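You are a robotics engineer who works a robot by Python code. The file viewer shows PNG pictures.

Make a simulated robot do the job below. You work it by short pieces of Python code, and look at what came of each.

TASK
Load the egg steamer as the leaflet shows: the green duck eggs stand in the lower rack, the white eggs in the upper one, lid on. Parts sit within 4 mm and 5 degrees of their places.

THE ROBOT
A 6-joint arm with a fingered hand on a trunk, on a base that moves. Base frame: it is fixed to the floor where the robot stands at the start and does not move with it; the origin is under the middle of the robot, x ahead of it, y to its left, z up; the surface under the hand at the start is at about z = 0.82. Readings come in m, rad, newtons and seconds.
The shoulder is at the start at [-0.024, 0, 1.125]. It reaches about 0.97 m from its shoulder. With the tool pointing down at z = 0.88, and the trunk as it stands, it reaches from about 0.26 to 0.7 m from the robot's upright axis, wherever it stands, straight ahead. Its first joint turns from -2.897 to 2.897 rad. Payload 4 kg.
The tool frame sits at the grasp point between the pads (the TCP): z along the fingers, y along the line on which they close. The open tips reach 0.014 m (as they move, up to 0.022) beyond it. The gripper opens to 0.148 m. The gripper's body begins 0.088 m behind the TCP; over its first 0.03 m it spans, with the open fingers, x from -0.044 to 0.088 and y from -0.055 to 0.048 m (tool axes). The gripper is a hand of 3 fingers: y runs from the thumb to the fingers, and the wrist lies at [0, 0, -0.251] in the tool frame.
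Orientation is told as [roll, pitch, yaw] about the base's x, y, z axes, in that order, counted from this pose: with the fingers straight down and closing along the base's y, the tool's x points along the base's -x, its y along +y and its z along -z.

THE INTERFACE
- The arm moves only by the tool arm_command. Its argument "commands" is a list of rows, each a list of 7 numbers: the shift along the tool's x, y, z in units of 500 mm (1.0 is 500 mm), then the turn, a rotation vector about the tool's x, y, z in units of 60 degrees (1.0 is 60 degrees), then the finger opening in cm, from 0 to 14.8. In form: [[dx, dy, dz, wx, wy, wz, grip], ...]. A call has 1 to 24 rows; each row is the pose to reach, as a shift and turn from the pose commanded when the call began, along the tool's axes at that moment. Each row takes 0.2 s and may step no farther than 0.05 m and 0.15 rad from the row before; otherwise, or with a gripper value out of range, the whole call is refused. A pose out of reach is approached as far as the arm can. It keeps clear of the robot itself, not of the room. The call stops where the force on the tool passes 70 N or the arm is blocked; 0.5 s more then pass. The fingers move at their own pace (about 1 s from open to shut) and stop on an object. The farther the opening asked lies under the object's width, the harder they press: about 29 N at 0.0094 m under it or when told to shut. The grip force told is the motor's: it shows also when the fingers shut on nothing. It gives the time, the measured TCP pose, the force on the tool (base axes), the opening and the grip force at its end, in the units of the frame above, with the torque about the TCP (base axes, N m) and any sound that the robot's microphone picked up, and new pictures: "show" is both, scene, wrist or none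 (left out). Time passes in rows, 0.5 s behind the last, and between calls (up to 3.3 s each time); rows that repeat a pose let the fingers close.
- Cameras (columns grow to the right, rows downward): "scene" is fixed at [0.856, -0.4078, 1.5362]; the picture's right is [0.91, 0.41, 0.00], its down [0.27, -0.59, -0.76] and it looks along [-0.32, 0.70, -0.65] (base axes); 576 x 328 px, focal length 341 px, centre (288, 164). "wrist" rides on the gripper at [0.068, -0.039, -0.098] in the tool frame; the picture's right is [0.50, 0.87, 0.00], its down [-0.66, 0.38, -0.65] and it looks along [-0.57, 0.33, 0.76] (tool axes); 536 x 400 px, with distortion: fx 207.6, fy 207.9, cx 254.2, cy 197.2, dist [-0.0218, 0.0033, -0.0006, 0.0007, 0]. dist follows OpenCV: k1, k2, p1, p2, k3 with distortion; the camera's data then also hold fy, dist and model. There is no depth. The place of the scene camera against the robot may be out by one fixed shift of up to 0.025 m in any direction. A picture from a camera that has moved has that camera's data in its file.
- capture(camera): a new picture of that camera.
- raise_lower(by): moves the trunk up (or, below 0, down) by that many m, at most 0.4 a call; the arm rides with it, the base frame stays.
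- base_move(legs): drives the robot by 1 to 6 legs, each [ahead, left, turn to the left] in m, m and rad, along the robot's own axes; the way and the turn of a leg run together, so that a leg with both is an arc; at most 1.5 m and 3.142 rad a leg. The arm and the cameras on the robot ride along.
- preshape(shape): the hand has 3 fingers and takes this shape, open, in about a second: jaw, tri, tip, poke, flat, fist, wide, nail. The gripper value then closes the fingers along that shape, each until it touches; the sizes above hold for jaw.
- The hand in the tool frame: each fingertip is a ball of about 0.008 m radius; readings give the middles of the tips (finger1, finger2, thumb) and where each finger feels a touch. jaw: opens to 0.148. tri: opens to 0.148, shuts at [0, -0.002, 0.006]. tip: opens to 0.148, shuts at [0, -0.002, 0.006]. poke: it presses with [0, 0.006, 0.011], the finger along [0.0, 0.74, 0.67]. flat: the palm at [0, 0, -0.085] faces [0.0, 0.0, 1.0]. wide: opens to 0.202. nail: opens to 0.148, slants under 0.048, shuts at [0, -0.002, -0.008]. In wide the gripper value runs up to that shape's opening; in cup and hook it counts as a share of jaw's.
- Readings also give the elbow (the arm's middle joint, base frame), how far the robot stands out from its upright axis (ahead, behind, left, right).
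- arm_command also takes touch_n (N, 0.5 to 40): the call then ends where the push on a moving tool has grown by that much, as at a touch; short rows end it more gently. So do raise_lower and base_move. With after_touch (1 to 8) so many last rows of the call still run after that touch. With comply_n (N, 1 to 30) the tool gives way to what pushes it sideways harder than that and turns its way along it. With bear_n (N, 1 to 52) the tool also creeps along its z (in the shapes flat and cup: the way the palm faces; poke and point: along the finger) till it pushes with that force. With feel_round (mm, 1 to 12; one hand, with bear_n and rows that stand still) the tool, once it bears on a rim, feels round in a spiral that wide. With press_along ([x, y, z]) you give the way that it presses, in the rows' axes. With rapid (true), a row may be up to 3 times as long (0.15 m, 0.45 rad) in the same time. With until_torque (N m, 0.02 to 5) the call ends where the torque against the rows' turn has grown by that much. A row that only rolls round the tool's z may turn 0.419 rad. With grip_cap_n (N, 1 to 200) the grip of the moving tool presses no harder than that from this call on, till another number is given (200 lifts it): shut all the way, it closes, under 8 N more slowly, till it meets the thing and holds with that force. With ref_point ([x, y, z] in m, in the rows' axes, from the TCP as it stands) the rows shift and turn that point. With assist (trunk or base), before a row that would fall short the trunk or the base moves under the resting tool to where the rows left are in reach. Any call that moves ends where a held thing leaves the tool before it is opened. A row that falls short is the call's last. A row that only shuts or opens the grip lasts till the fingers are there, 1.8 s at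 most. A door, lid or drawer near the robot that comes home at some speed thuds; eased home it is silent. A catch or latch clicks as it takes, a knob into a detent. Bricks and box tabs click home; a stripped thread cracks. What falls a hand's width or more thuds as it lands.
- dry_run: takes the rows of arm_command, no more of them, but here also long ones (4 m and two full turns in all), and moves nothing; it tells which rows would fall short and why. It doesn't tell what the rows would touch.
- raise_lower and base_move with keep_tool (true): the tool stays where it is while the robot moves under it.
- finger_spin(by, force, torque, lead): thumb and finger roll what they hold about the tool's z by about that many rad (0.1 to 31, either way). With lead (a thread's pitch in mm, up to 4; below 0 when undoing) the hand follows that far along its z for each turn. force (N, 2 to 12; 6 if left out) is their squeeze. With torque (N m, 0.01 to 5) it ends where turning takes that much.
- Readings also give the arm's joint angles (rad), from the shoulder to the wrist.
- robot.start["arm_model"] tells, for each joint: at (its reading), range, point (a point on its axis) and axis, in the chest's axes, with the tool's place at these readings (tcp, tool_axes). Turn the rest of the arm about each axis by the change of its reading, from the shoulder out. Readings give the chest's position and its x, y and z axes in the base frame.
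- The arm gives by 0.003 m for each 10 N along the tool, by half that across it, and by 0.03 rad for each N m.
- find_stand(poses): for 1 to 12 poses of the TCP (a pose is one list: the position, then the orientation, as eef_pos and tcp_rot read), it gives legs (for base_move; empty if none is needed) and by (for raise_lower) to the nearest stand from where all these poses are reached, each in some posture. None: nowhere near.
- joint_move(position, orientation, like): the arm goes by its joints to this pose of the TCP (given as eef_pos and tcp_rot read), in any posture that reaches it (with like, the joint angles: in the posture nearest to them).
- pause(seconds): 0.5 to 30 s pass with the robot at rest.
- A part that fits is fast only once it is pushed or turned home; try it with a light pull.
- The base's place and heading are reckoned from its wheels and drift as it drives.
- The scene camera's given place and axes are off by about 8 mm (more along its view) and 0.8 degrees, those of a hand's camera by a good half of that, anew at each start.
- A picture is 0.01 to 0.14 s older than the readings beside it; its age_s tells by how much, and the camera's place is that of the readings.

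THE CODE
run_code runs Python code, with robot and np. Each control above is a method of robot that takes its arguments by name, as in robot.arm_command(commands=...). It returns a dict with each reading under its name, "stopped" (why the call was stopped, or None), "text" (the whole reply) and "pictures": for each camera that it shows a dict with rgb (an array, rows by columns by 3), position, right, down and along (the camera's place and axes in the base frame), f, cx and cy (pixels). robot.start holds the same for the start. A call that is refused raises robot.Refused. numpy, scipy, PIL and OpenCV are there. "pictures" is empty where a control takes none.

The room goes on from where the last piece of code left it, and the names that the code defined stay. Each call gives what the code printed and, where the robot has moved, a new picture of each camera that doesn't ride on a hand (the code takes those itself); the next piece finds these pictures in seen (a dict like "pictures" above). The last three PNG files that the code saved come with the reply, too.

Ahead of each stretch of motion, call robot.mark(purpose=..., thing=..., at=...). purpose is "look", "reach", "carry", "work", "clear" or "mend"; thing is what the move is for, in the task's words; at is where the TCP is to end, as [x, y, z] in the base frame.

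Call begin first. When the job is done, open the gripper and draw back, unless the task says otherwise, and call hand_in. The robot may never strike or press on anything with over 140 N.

Request:
begin()

```text
The code runs in /workdir/runs/start0.
t: 0.0
eef_pos: [0.3758, 0.2648, 1.1448]
tcp_rot: [0.001, -0.001, 0.0]
force: [-0.3, 0.3, -1.1]
torque: [-0.01, 0.02, -0.02]
opening: 0.1478
gripper_force: 0.0
shape: jaw
fingertips: [[0.0708, 0.0411, 0.0063], [-0.0704, 0.0407, 0.0068], [-0.0007, -0.0816, 0.0061]]
joint angles: [-0.632, 0.175, 0.0, 1.625, -0.082, 1.236, -0.915]
elbow: [0.1068, 0.0612, 1.4712]
trunk travel left (down, up): [-0.275, 0.042]
robot x, y, heading: [0.0023, 0.0041, -0.002]
stands out: [0.459, 0.278, 0.343, 0.26]
chest position: [-0.0548, 0.0002, 1.1294]
chest axes: [[0.9912, 0.0, -0.1322], [0.0, 1.0, 0.0], [0.1322, 0.0, 0.9912]]
at 0 s; pictures: scene
```

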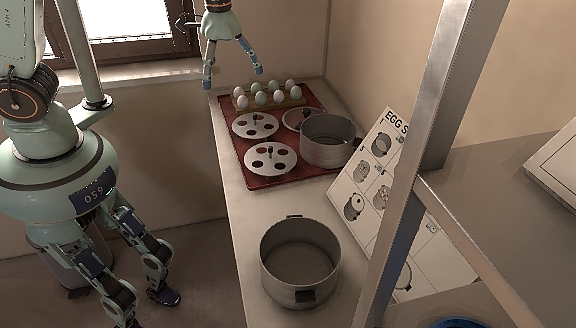

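```python
from PIL import Image
import cv2, json
print(robot.start.keys())
print(robot.start['arm_model'])
s=robot.capture(camera='scene'); w=robot.capture(camera='wrist')
print(s['text']); print(w['text'])
for k,v in s['pictures']['scene'].items():
    if k!='rgb': print(k,v)
for k,v in w['pictures']['wrist'].items():
    if k!='rgb': print(k,v)
S=s['pictures']['scene']; W=w['pictures']['wrist']
def save(img,name,scale=1,box=None):
    im=Image.fromarray(np.asarray(img).astype(np.uint8))
    if box: im=im.crop(box)
    im=im.resize((int(im.width*scale),int(im.height*scale)),Image.LANCZOS); im.save(name)
save(S['rgb'],'s1.png',5,(200,60,440,220))
save(S['rgb'],'s2.png',5,(240,100,500,320))
save(W['rgb'],'w1.png',2.5)
```

```text
dict_keys(['stopped', 'text', 't', 'eef_pos', 'tcp_rot', 'force', 'torque', 'opening', 'gripper_force', 'shape', 'fingertips', 'joint angles', 'elbow', 'trunk travel left (down, up)', 'robot x, y, heading', 'stands out', 'chest position', 'chest axes', 'pictures', 'arm_model'])
{'at': [-0.63268, 0.17488, 0.0, 1.62438, -0.08273, 1.23622, -0.91508], 'range': [[-2.86234, 2.86234], [-1.46608, 2.05949], [0.0, 0.0], [0.03491, 2.56563], [-2.86234, 2.86234], [-2.00713, 2.00713], [-3.00197, 3.00197]], 'point': [[0.03, 0.0, -0.1675], [0.03, 0.0, 0.0], [0.0458, 0.0116, 0.1106], [0.1128, 0.0607, 0.3621], [0.2066, 0.1295, 0.374], [0.3912, 0.2648, 0.3208], [0.4004, 0.2648, 0.2514]], 'axis': [[0.0, 0.0, -1.0], [-0.5913, 0.8065, 0.0], [0.0, 0.0, 0.0], [-0.5913, 0.8065, 0.0], [0.7855, 0.5759, -0.2265], [-0.6044, 0.7926, -0.0805], [0.1321, 0.0001, -0.9912]], 'slides': [False, False, False, False, False, False, False], 'tcp': [0.4243, 0.2648, 0.0723], 'tool_axes': [[-0.9912, 0.0, -0.1321], [0.0, 1.0, 0.0001], [0.1321, 0.0001, -0.9912]]}
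taken
taken
position [ 0.856  -0.4078  1.5362]
right [0.9106 0.4133 0.    ]
down [ 0.267  -0.5882 -0.7634]
along [-0.3155  0.6951 -0.646 ]
f 341.3
cx 288.0
cy 164.0
age_s 0.097
position [0.3073 0.2248 1.2416]
right [-4.997e-01  8.662e-01  3.000e-04]
down [0.6552 0.3778 0.6542]
along [ 0.5665  0.3271 -0.7564]
f 207.6
cx 254.2
cy 197.2
fy 207.9
dist [-0.0218  0.0033 -0.0006  0.0007  0.    ]
model radial
age_s 0.116
at 0 s; pictures: s1.png, s2.png, w1.png
```

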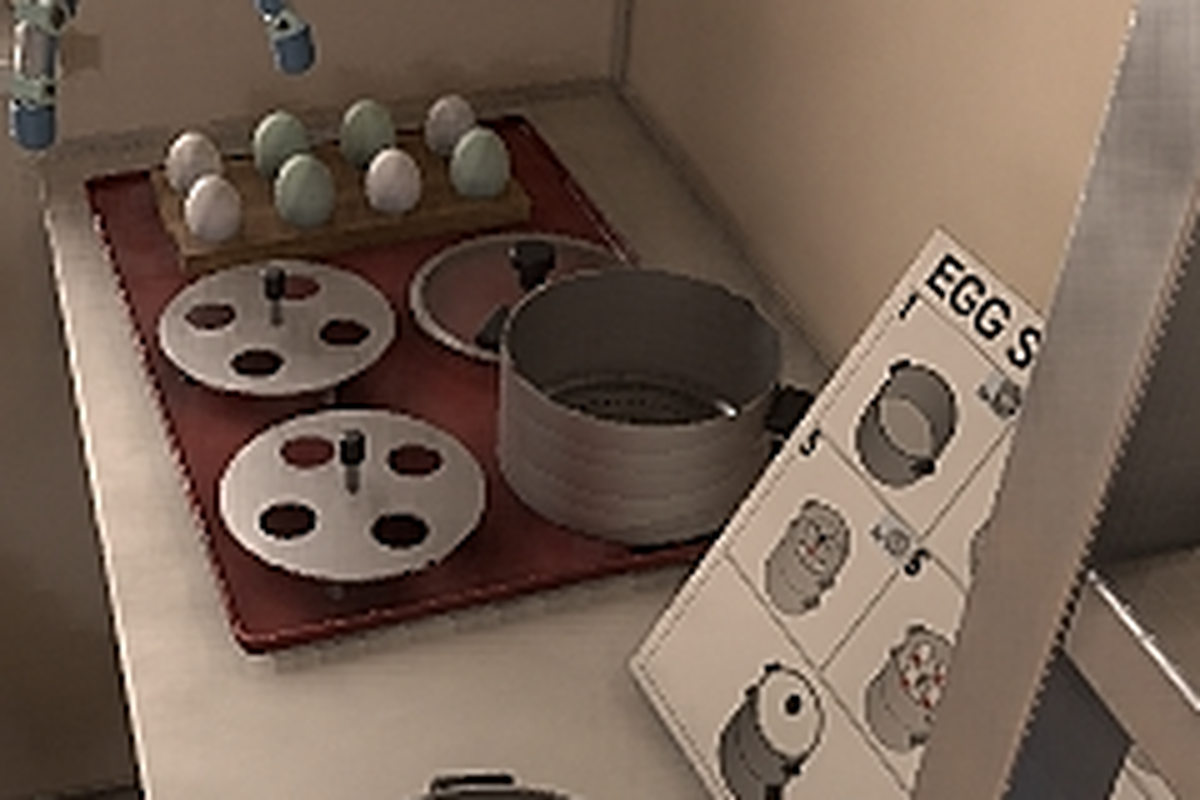

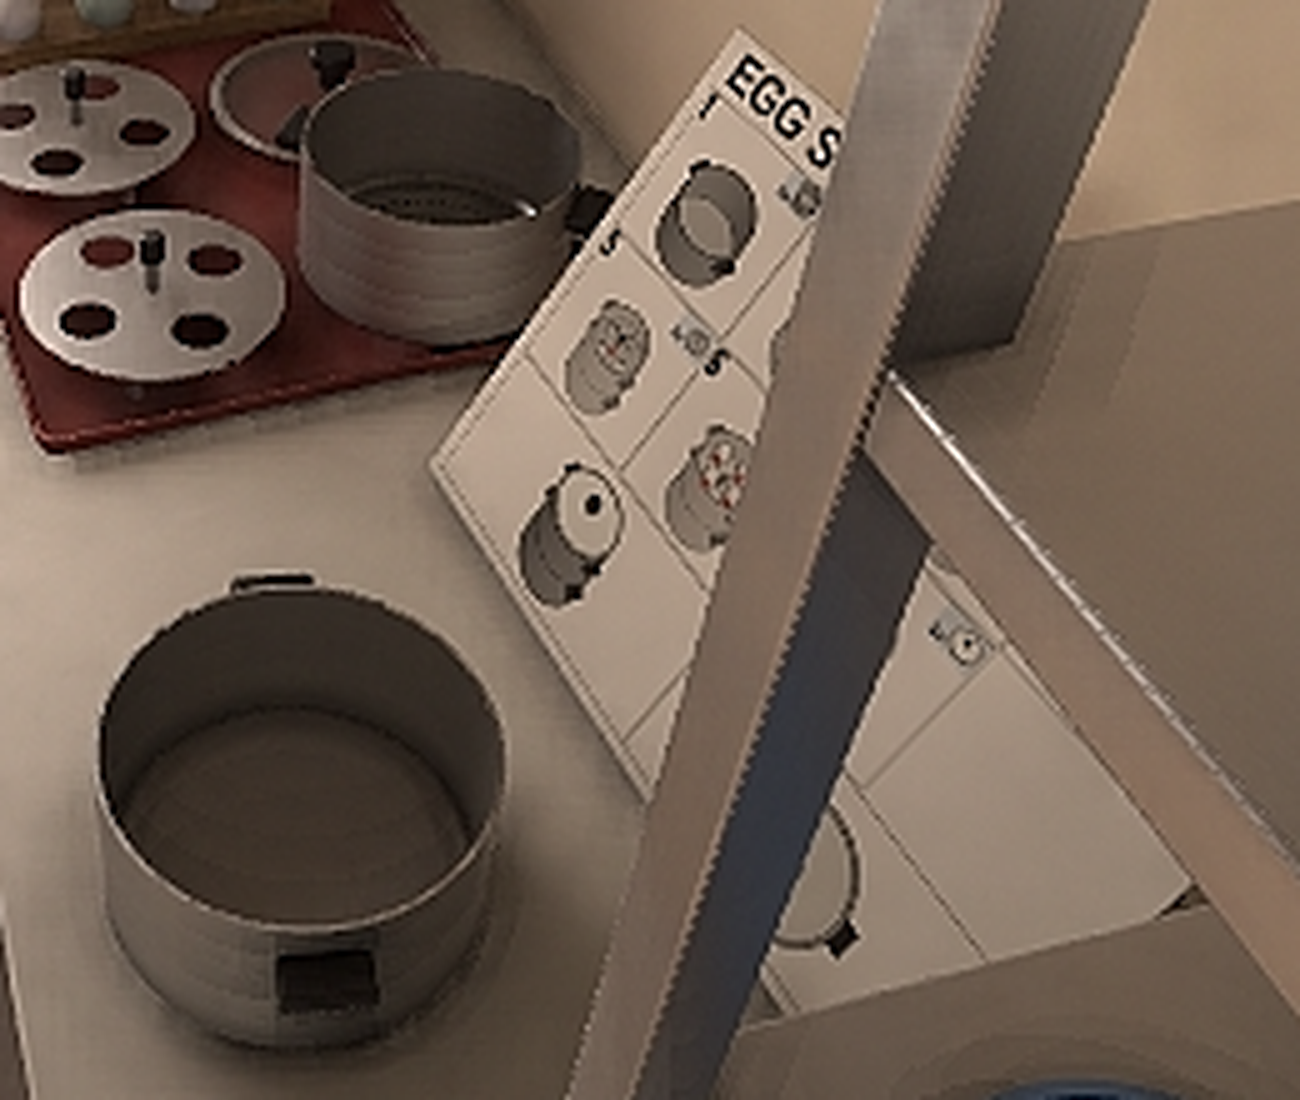

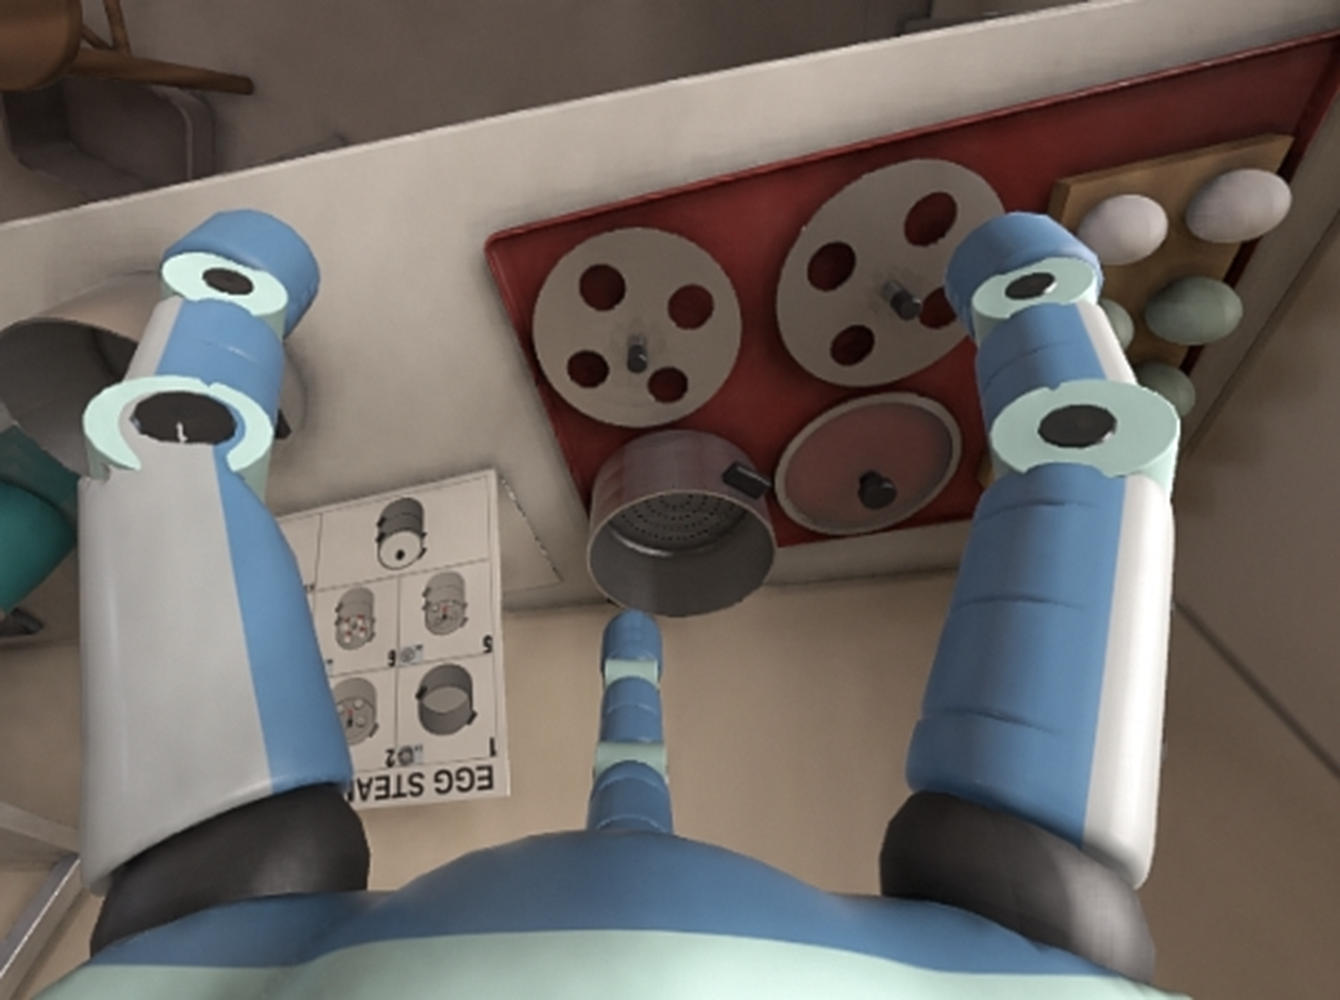

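```python
from scipy.spatial.transform import Rotation as Rot
from scipy.optimize import least_squares
def grab(cam,n=6):
    ps=[robot.capture(camera=cam)['pictures'][cam] for _ in range(n)]
    P=dict(ps[-1]); P['rgb']=np.mean([np.asarray(p['rgb'],float) for p in ps],0); return P
S0=grab('scene',8); W0=grab('wrist',8)
def camR(P): return np.array([P['right'],P['down'],P['along']],float).T
def Kd(P):
    K=np.array([[P['f'],0,P['cx']],[0,P.get('fy',P['f']),P['cy']],[0,0,1.]]); d=np.array(P.get('dist',[0,0,0,0,0]),float); return K,d
def ray(P,uv):
    K,d=Kd(P); n=cv2.undistortPoints(np.array(uv,float).reshape(-1,1,2),K,d).reshape(-1,2)
    v=np.c_[n,np.ones(len(n))]@camR(P).T
    v/=np.linalg.norm(v,axis=1,keepdims=True)
    return v if np.ndim(uv)>1 else v[0]
def proj(P,X):
    K,d=Kd(P); X=np.array(X,float); Y=(X.reshape(-1,3)-np.array(P['position']))@camR(P)
    uv=cv2.projectPoints(Y,np.zeros(3),np.zeros(3),K,d)[0].reshape(-1,2)
    return uv if X.ndim>1 else uv[0]
def onz(P,uv,z):
    v=ray(P,uv); p=np.array(P['position'])
    return p+v*((z-p[2])/v[...,2])[...,None]
def tri(*obs):
    A=np.zeros((3,3));b=np.zeros(3)
    for P,uv in obs:
        v=ray(P,uv);M=np.eye(3)-np.outer(v,v);A+=M;b+=M@np.array(P['position'])
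    X=np.linalg.solve(A,b)
    return X,[np.round(proj(P,X)-uv,1) for P,uv in obs]
np.set_printoptions(precision=4,suppress=True,linewidth=160)
def sc(x,y): return (200+x/5-.5,60+y/5-.5)
def wr(x,y): return (x/2.5-.5,y/2.5-.5)
for n,a,b in [('knobA top',sc(351,437),wr(637,362)),('knobB top',sc(275,273),wr(908,307)),('lid',sc(533,250),wr(877,492)),('tray corner',sc(243,645),wr(488,240)),('leaf TL',sc(938,228),wr(510,796)),('leaf BL',sc(628,663),wr(494,470)),('egg',sc(213,208),wr(1123,228)),('egg2',sc(193,165),wr(1238,205))]:
    print(n,*tri((S0,a),(W0,b)))
save(S0['rgb'],'s2.png',8,(320,100,490,310))
save(W0['rgb'],'w1.png',8,(100,180,215,330))
im=Image.open('w1.png').rotate(180); im.save('w1.png')
```

```text
knobA top [0.4598 0.3157 0.9026] [array([-2. ,  1.4]), array([1.3, 4.1])]
knobB top [0.3343 0.4489 0.9098] [array([-2. ,  1.5]), array([1.1, 5.1])]
lid [0.4711 0.5827 0.8836] [array([-1.8,  2.6]), array([2. , 4.5])]
tray corner [0.4545 0.1873 0.8421] [array([-1.4,  0.6]), array([0.9, 2.5])]
leaf TL [0.7715 0.3734 1.0882] [array([-1.4,  3.3]), array([1.1, 4.4])]
leaf BL [0.6611 0.2664 0.8364] [array([-1.9,  1.6]), array([1. , 2.7])]
egg [0.2294 0.5422 0.8872] [array([-1.6,  1.3]), array([0.6, 4.9])]
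egg2 [0.1855 0.5881 0.8906] [array([-1.5,  1.2]), array([0.6, 4.9])]
at 0 s; pictures: s2.png, w1.png
```

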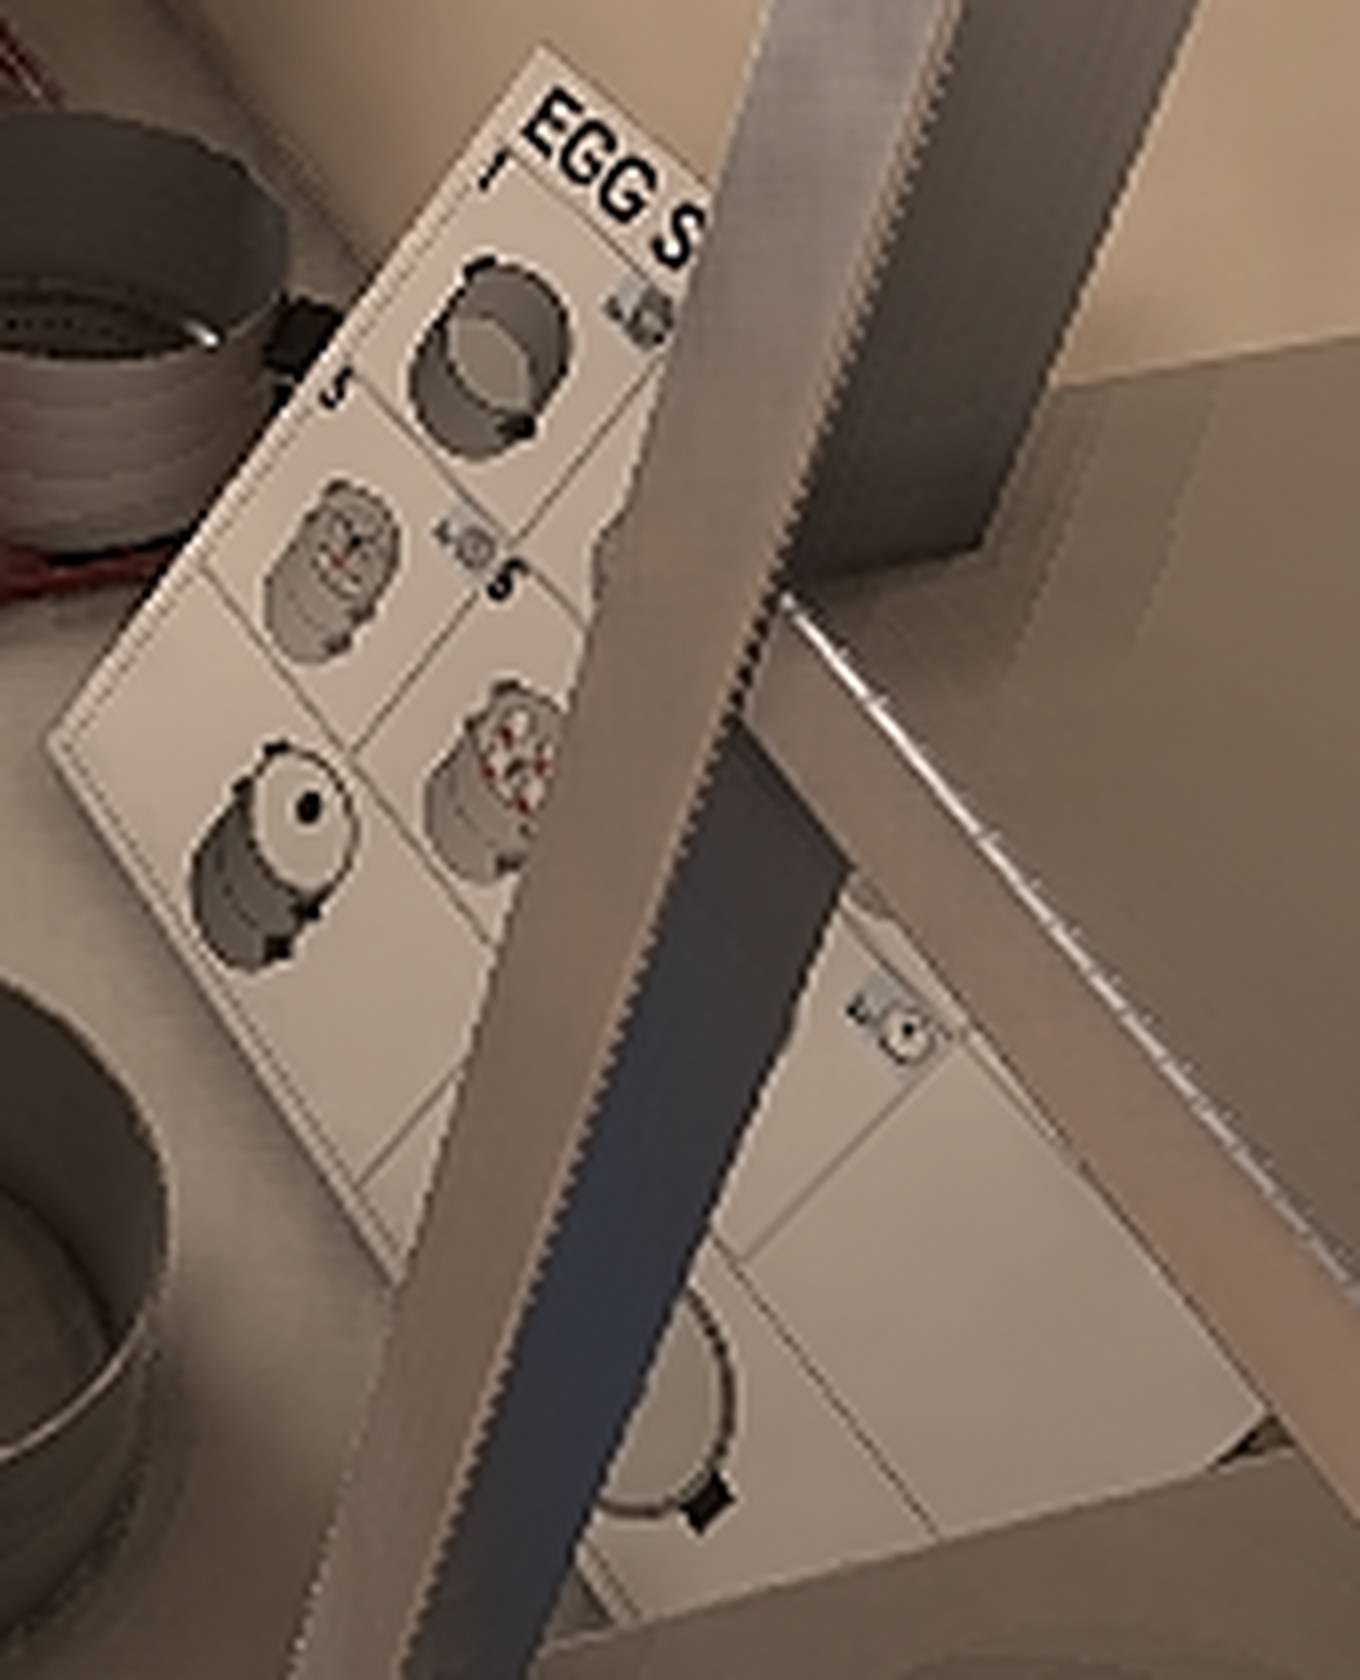

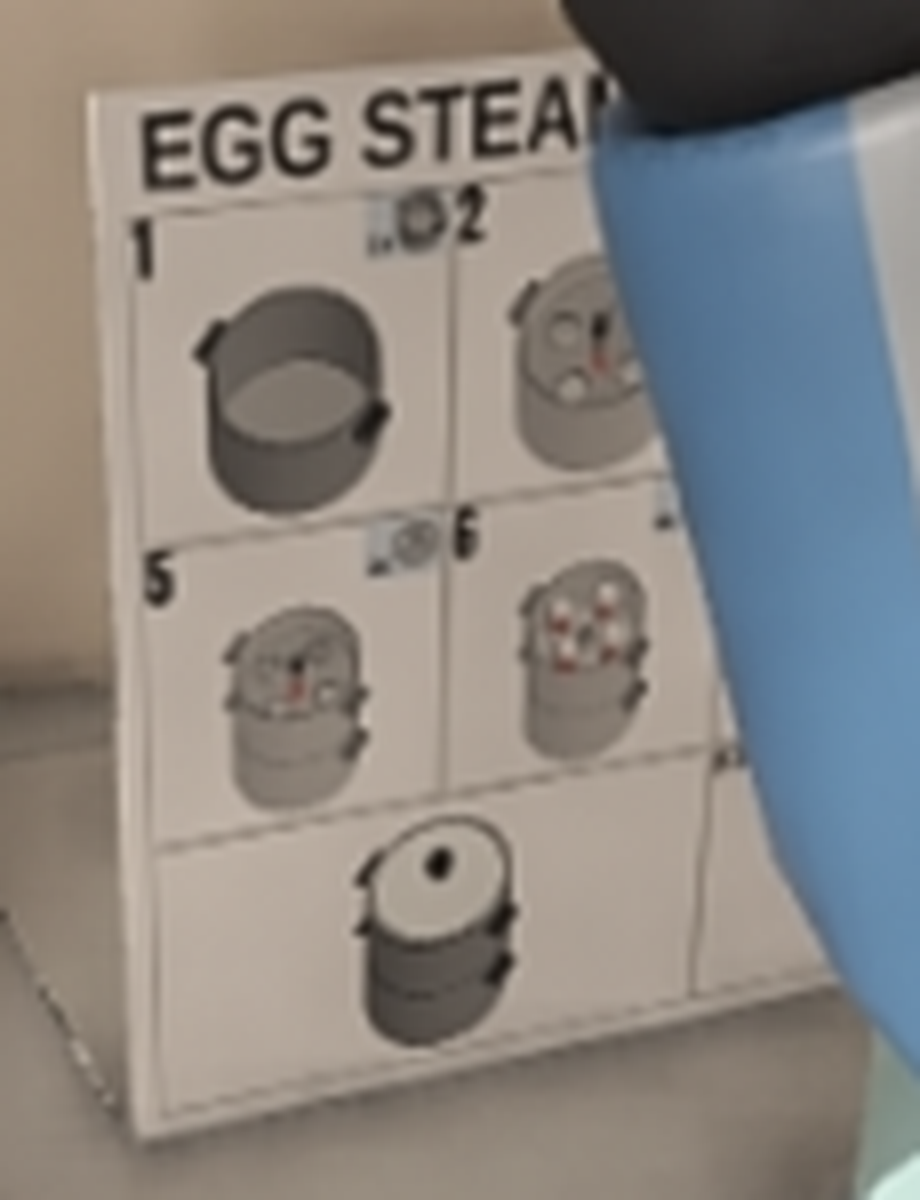

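```python
def topview(P,z,x0,x1,y0,y1,res=0.001,grid=0.1):
    xs=np.arange(x1,x0,-res); ys=np.arange(y1,y0,-res)
    Y,X=np.meshgrid(ys,xs)
    pts=np.stack([X,Y,np.full_like(X,z)],-1).reshape(-1,3)
    C=(pts-np.array(P['position']))@camR(P)
    K,d=Kd(P); x=C[:,0]/C[:,2]; y=C[:,1]/C[:,2]; r2=x*x+y*y
    g=1+d[0]*r2+d[1]*r2*r2
    u=K[0,0]*(x*g+2*d[2]*x*y+d[3]*(r2+2*x*x))+K[0,2]; v=K[1,1]*(y*g+d[2]*(r2+2*y*y)+2*d[3]*x*y)+K[1,2]
    u[C[:,2]<0.01]=-10
    img=cv2.remap(np.asarray(P['rgb'],np.float32),u.reshape(X.shape).astype(np.float32),v.reshape(X.shape).astype(np.float32),cv2.INTER_CUBIC)
    img=np.clip(img,0,255).astype(np.uint8).copy()
    if grid:
        for gx in np.arange(np.ceil(x0/grid)*grid,x1,grid):
            r=int(round((x1-gx)/res)); cv2.line(img,(0,r),(img.shape[1],r),(255,255,0),1); cv2.putText(img,'x%.2f'%gx,(2,r-2),0,0.45,(0,255,255),1)
        for gy in np.arange(np.ceil(y0/grid)*grid,y1,grid):
            c=int(round((y1-gy)/res)); cv2.line(img,(c,0),(c,img.shape[0]),(255,255,0),1); cv2.putText(img,'y%.2f'%gy,(c+2,12),0,0.45,(0,255,255),1)
    return img
save(topview(S0,0.82,-0.1,1.1,-0.4,1.0),'a.png')
save(topview(W0,0.82,-0.1,1.1,-0.4,1.0),'b.png')
save(S0['rgb'],'c.png',2.6)
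```

```text
at 0 s; pictures: a.png, b.png, c.png
```

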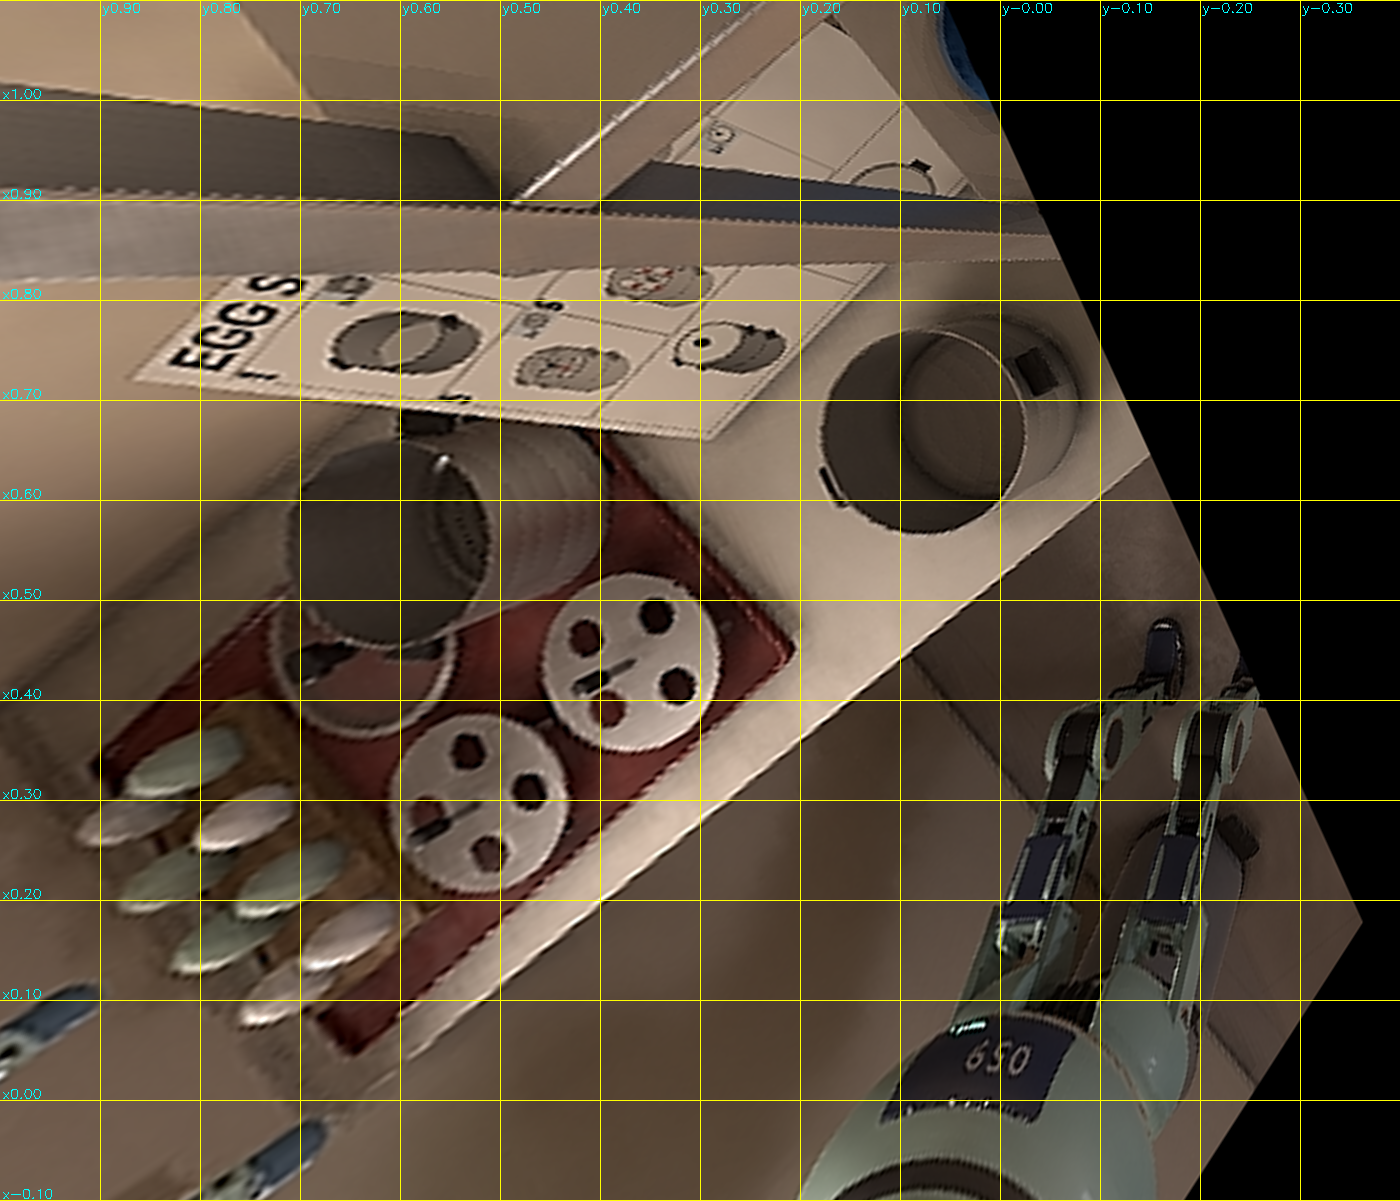

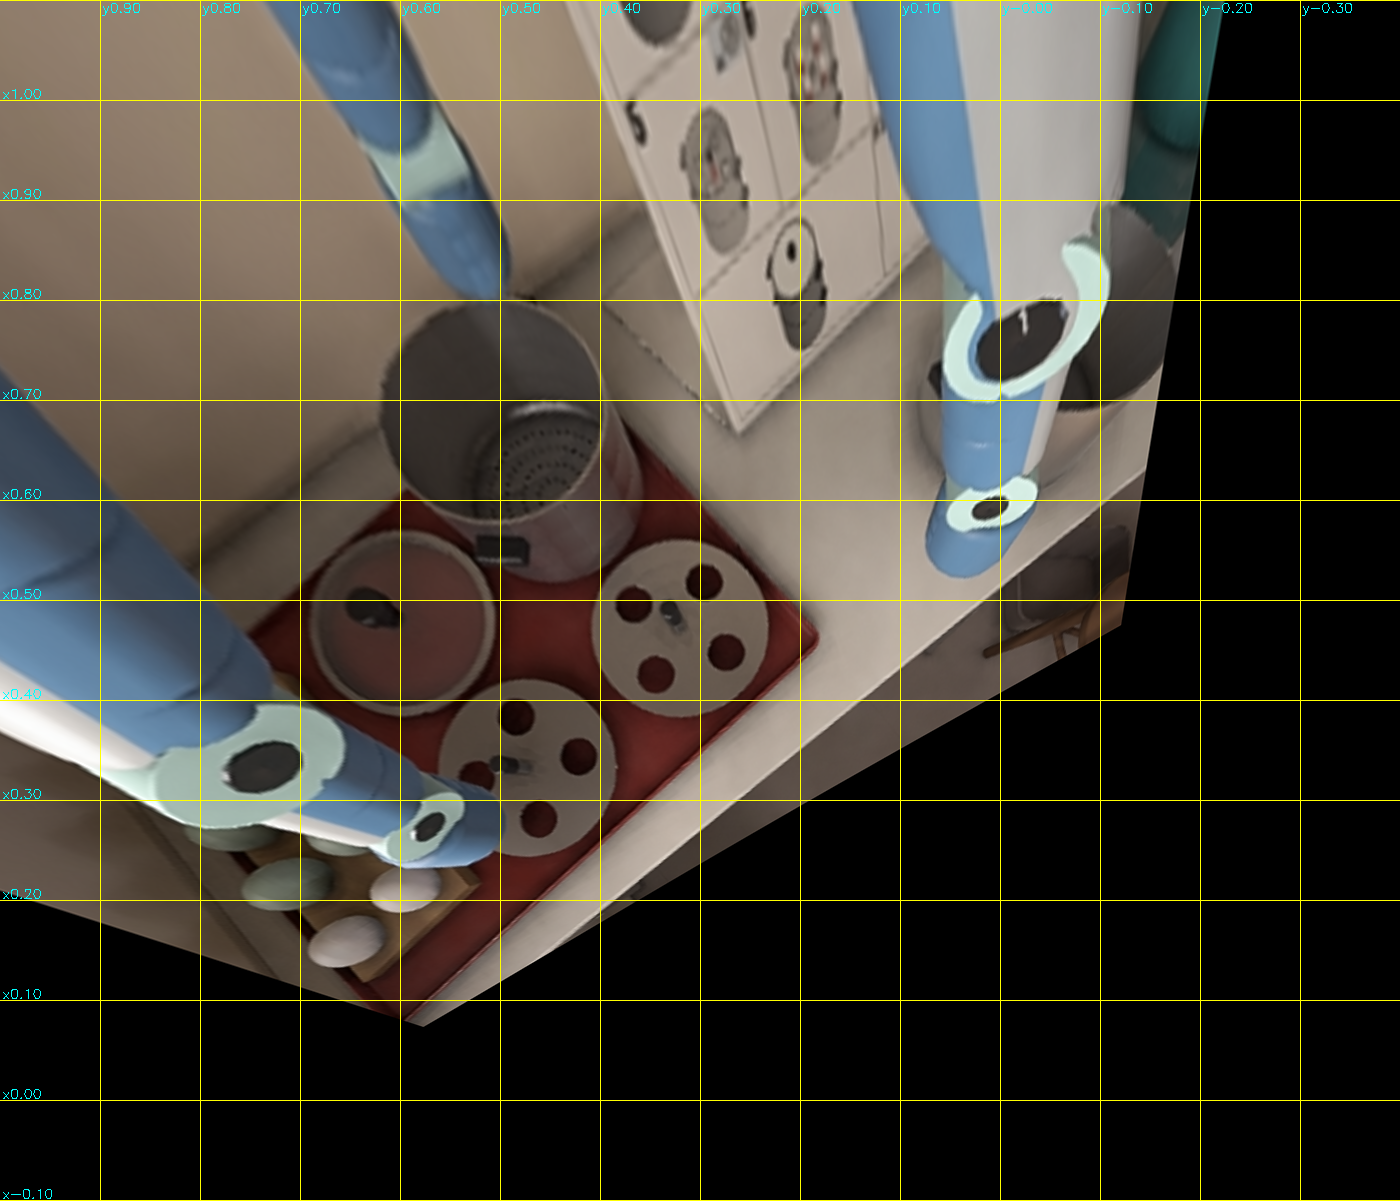

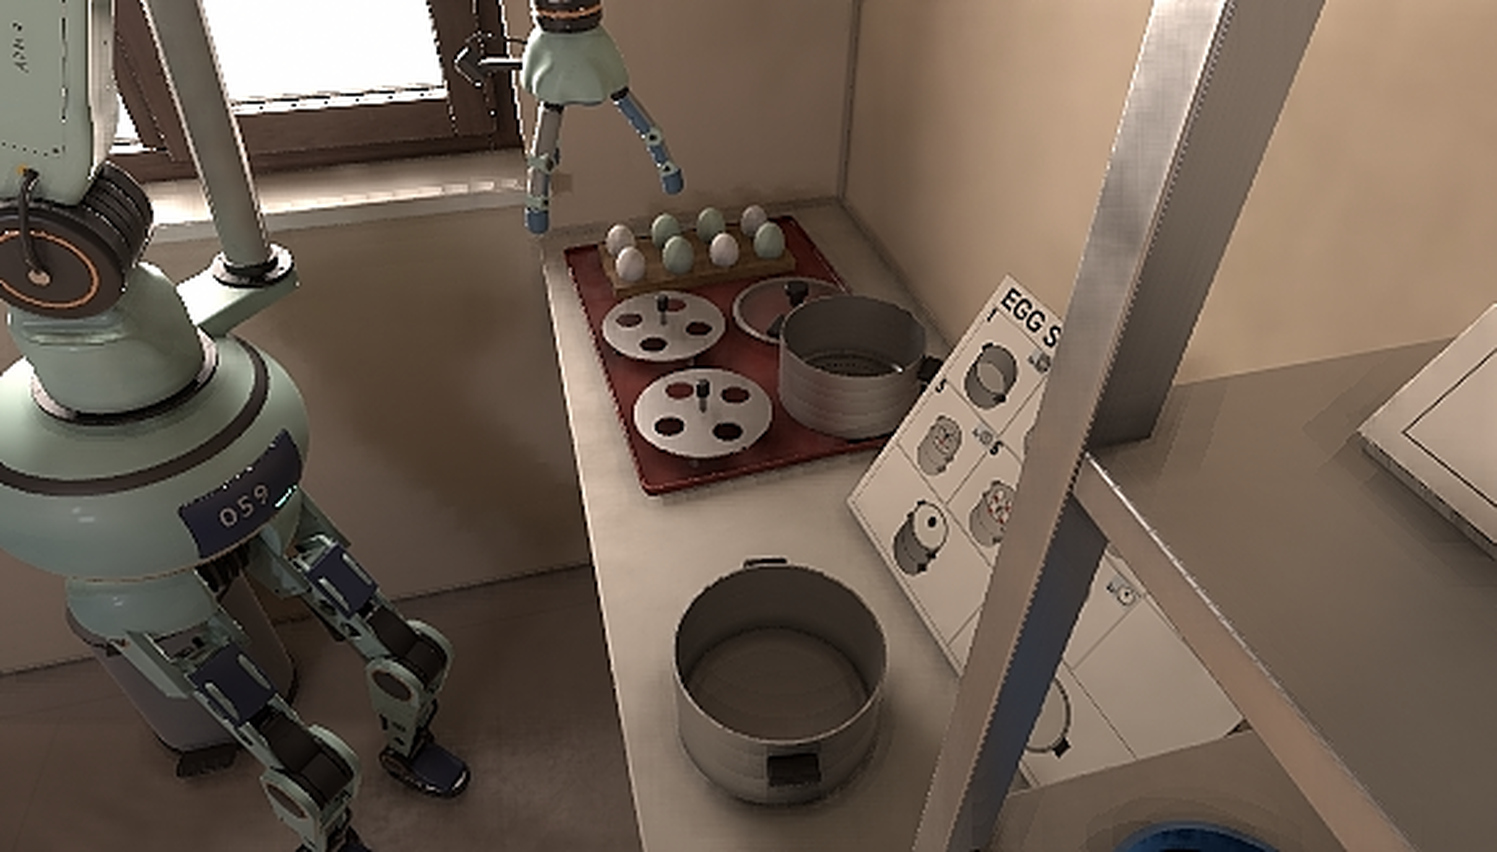

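```python
def c26(x,y): return (x/2.6-.5,y/2.6-.5)
for n,p,z in [('foot toe',c26(465,785),0.02),('foot heel',c26(385,765),0.02),('gray',c26(205,765),0.02),('wall base',c26(580,565),0),('wall base2',c26(20,672),0)]:
    print(n,onz(S0,p,z))
for z in [0.3,0.4,0.5]: print('knee',z,onz(S0,c26(440,650),z),onz(S0,c26(340,770),z))
for z in [0.7,0.8,0.9]: print('belly',z,onz(S0,c26(300,470),z),onz(S0,c26(240,500),z),onz(S0,c26(10,480),z))
print(proj(S0,[[0,0,0],[0,0,.5],[0,0,.8],[0,0,1.0],[-0.024,0,1.125]])*2.6)
poses=[[0.74,-0.02,0.87,0,0,0],[0.69,0,1.15,0,0,0],[0.37,0.75,0.88,0,0,0],[0.37,0.75,1.0,0,0,0],[0.6,0.46,1.1,0,0,0],[0.19,0.58,0.88,0,0,0]]
r=robot.find_stand(poses=poses); print(r['text'])
save(S0['rgb'],'c.png',5,(0,90,230,328))
save(W0['rgb'],'d.png',5,(0,0,268,400))
```

```text
foot toe [0.0599 0.1098 0.02  ]
foot heel [-0.0974  0.0805  0.02  ]
gray [-0.3965 -0.0553  0.02  ]
wall base [-0.0462  0.6474  0.    ]
wall base2 [-0.9225 -0.0613  0.    ]
knee 0.3 [0.0191 0.1877 0.3   ] [ 0.0235 -0.0434  0.3   ]
knee 0.4 [0.0868 0.1395 0.4   ] [ 0.0909 -0.0729  0.4   ]
knee 0.5 [0.1545 0.0914 0.5   ] [ 0.1582 -0.1024  0.5   ]
belly 0.7 [-0.081   0.1527  0.7   ] [-0.1089  0.0758  0.7   ] [-0.4258 -0.0257  0.7   ]
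belly 0.8 [0.0311 0.0857 0.8   ] [0.0065 0.018  0.8   ] [-0.2725 -0.0714  0.8   ]
belly 0.9 [0.1431 0.0187 0.9   ] [ 0.1219 -0.0398  0.9   ] [-0.1192 -0.1171  0.9   ]
[[398.1165 830.6882]
 [305.4929 660.4982]
 [222.0105 507.1047]
 [146.3798 368.1381]
 [ 69.5996 253.6784]]
legs: [[0.225, 0.15, 0.0], [0.0, 0.0, 0.262]]
by: 0.0
at 0 s; pictures: scene, c.png, d.png
```

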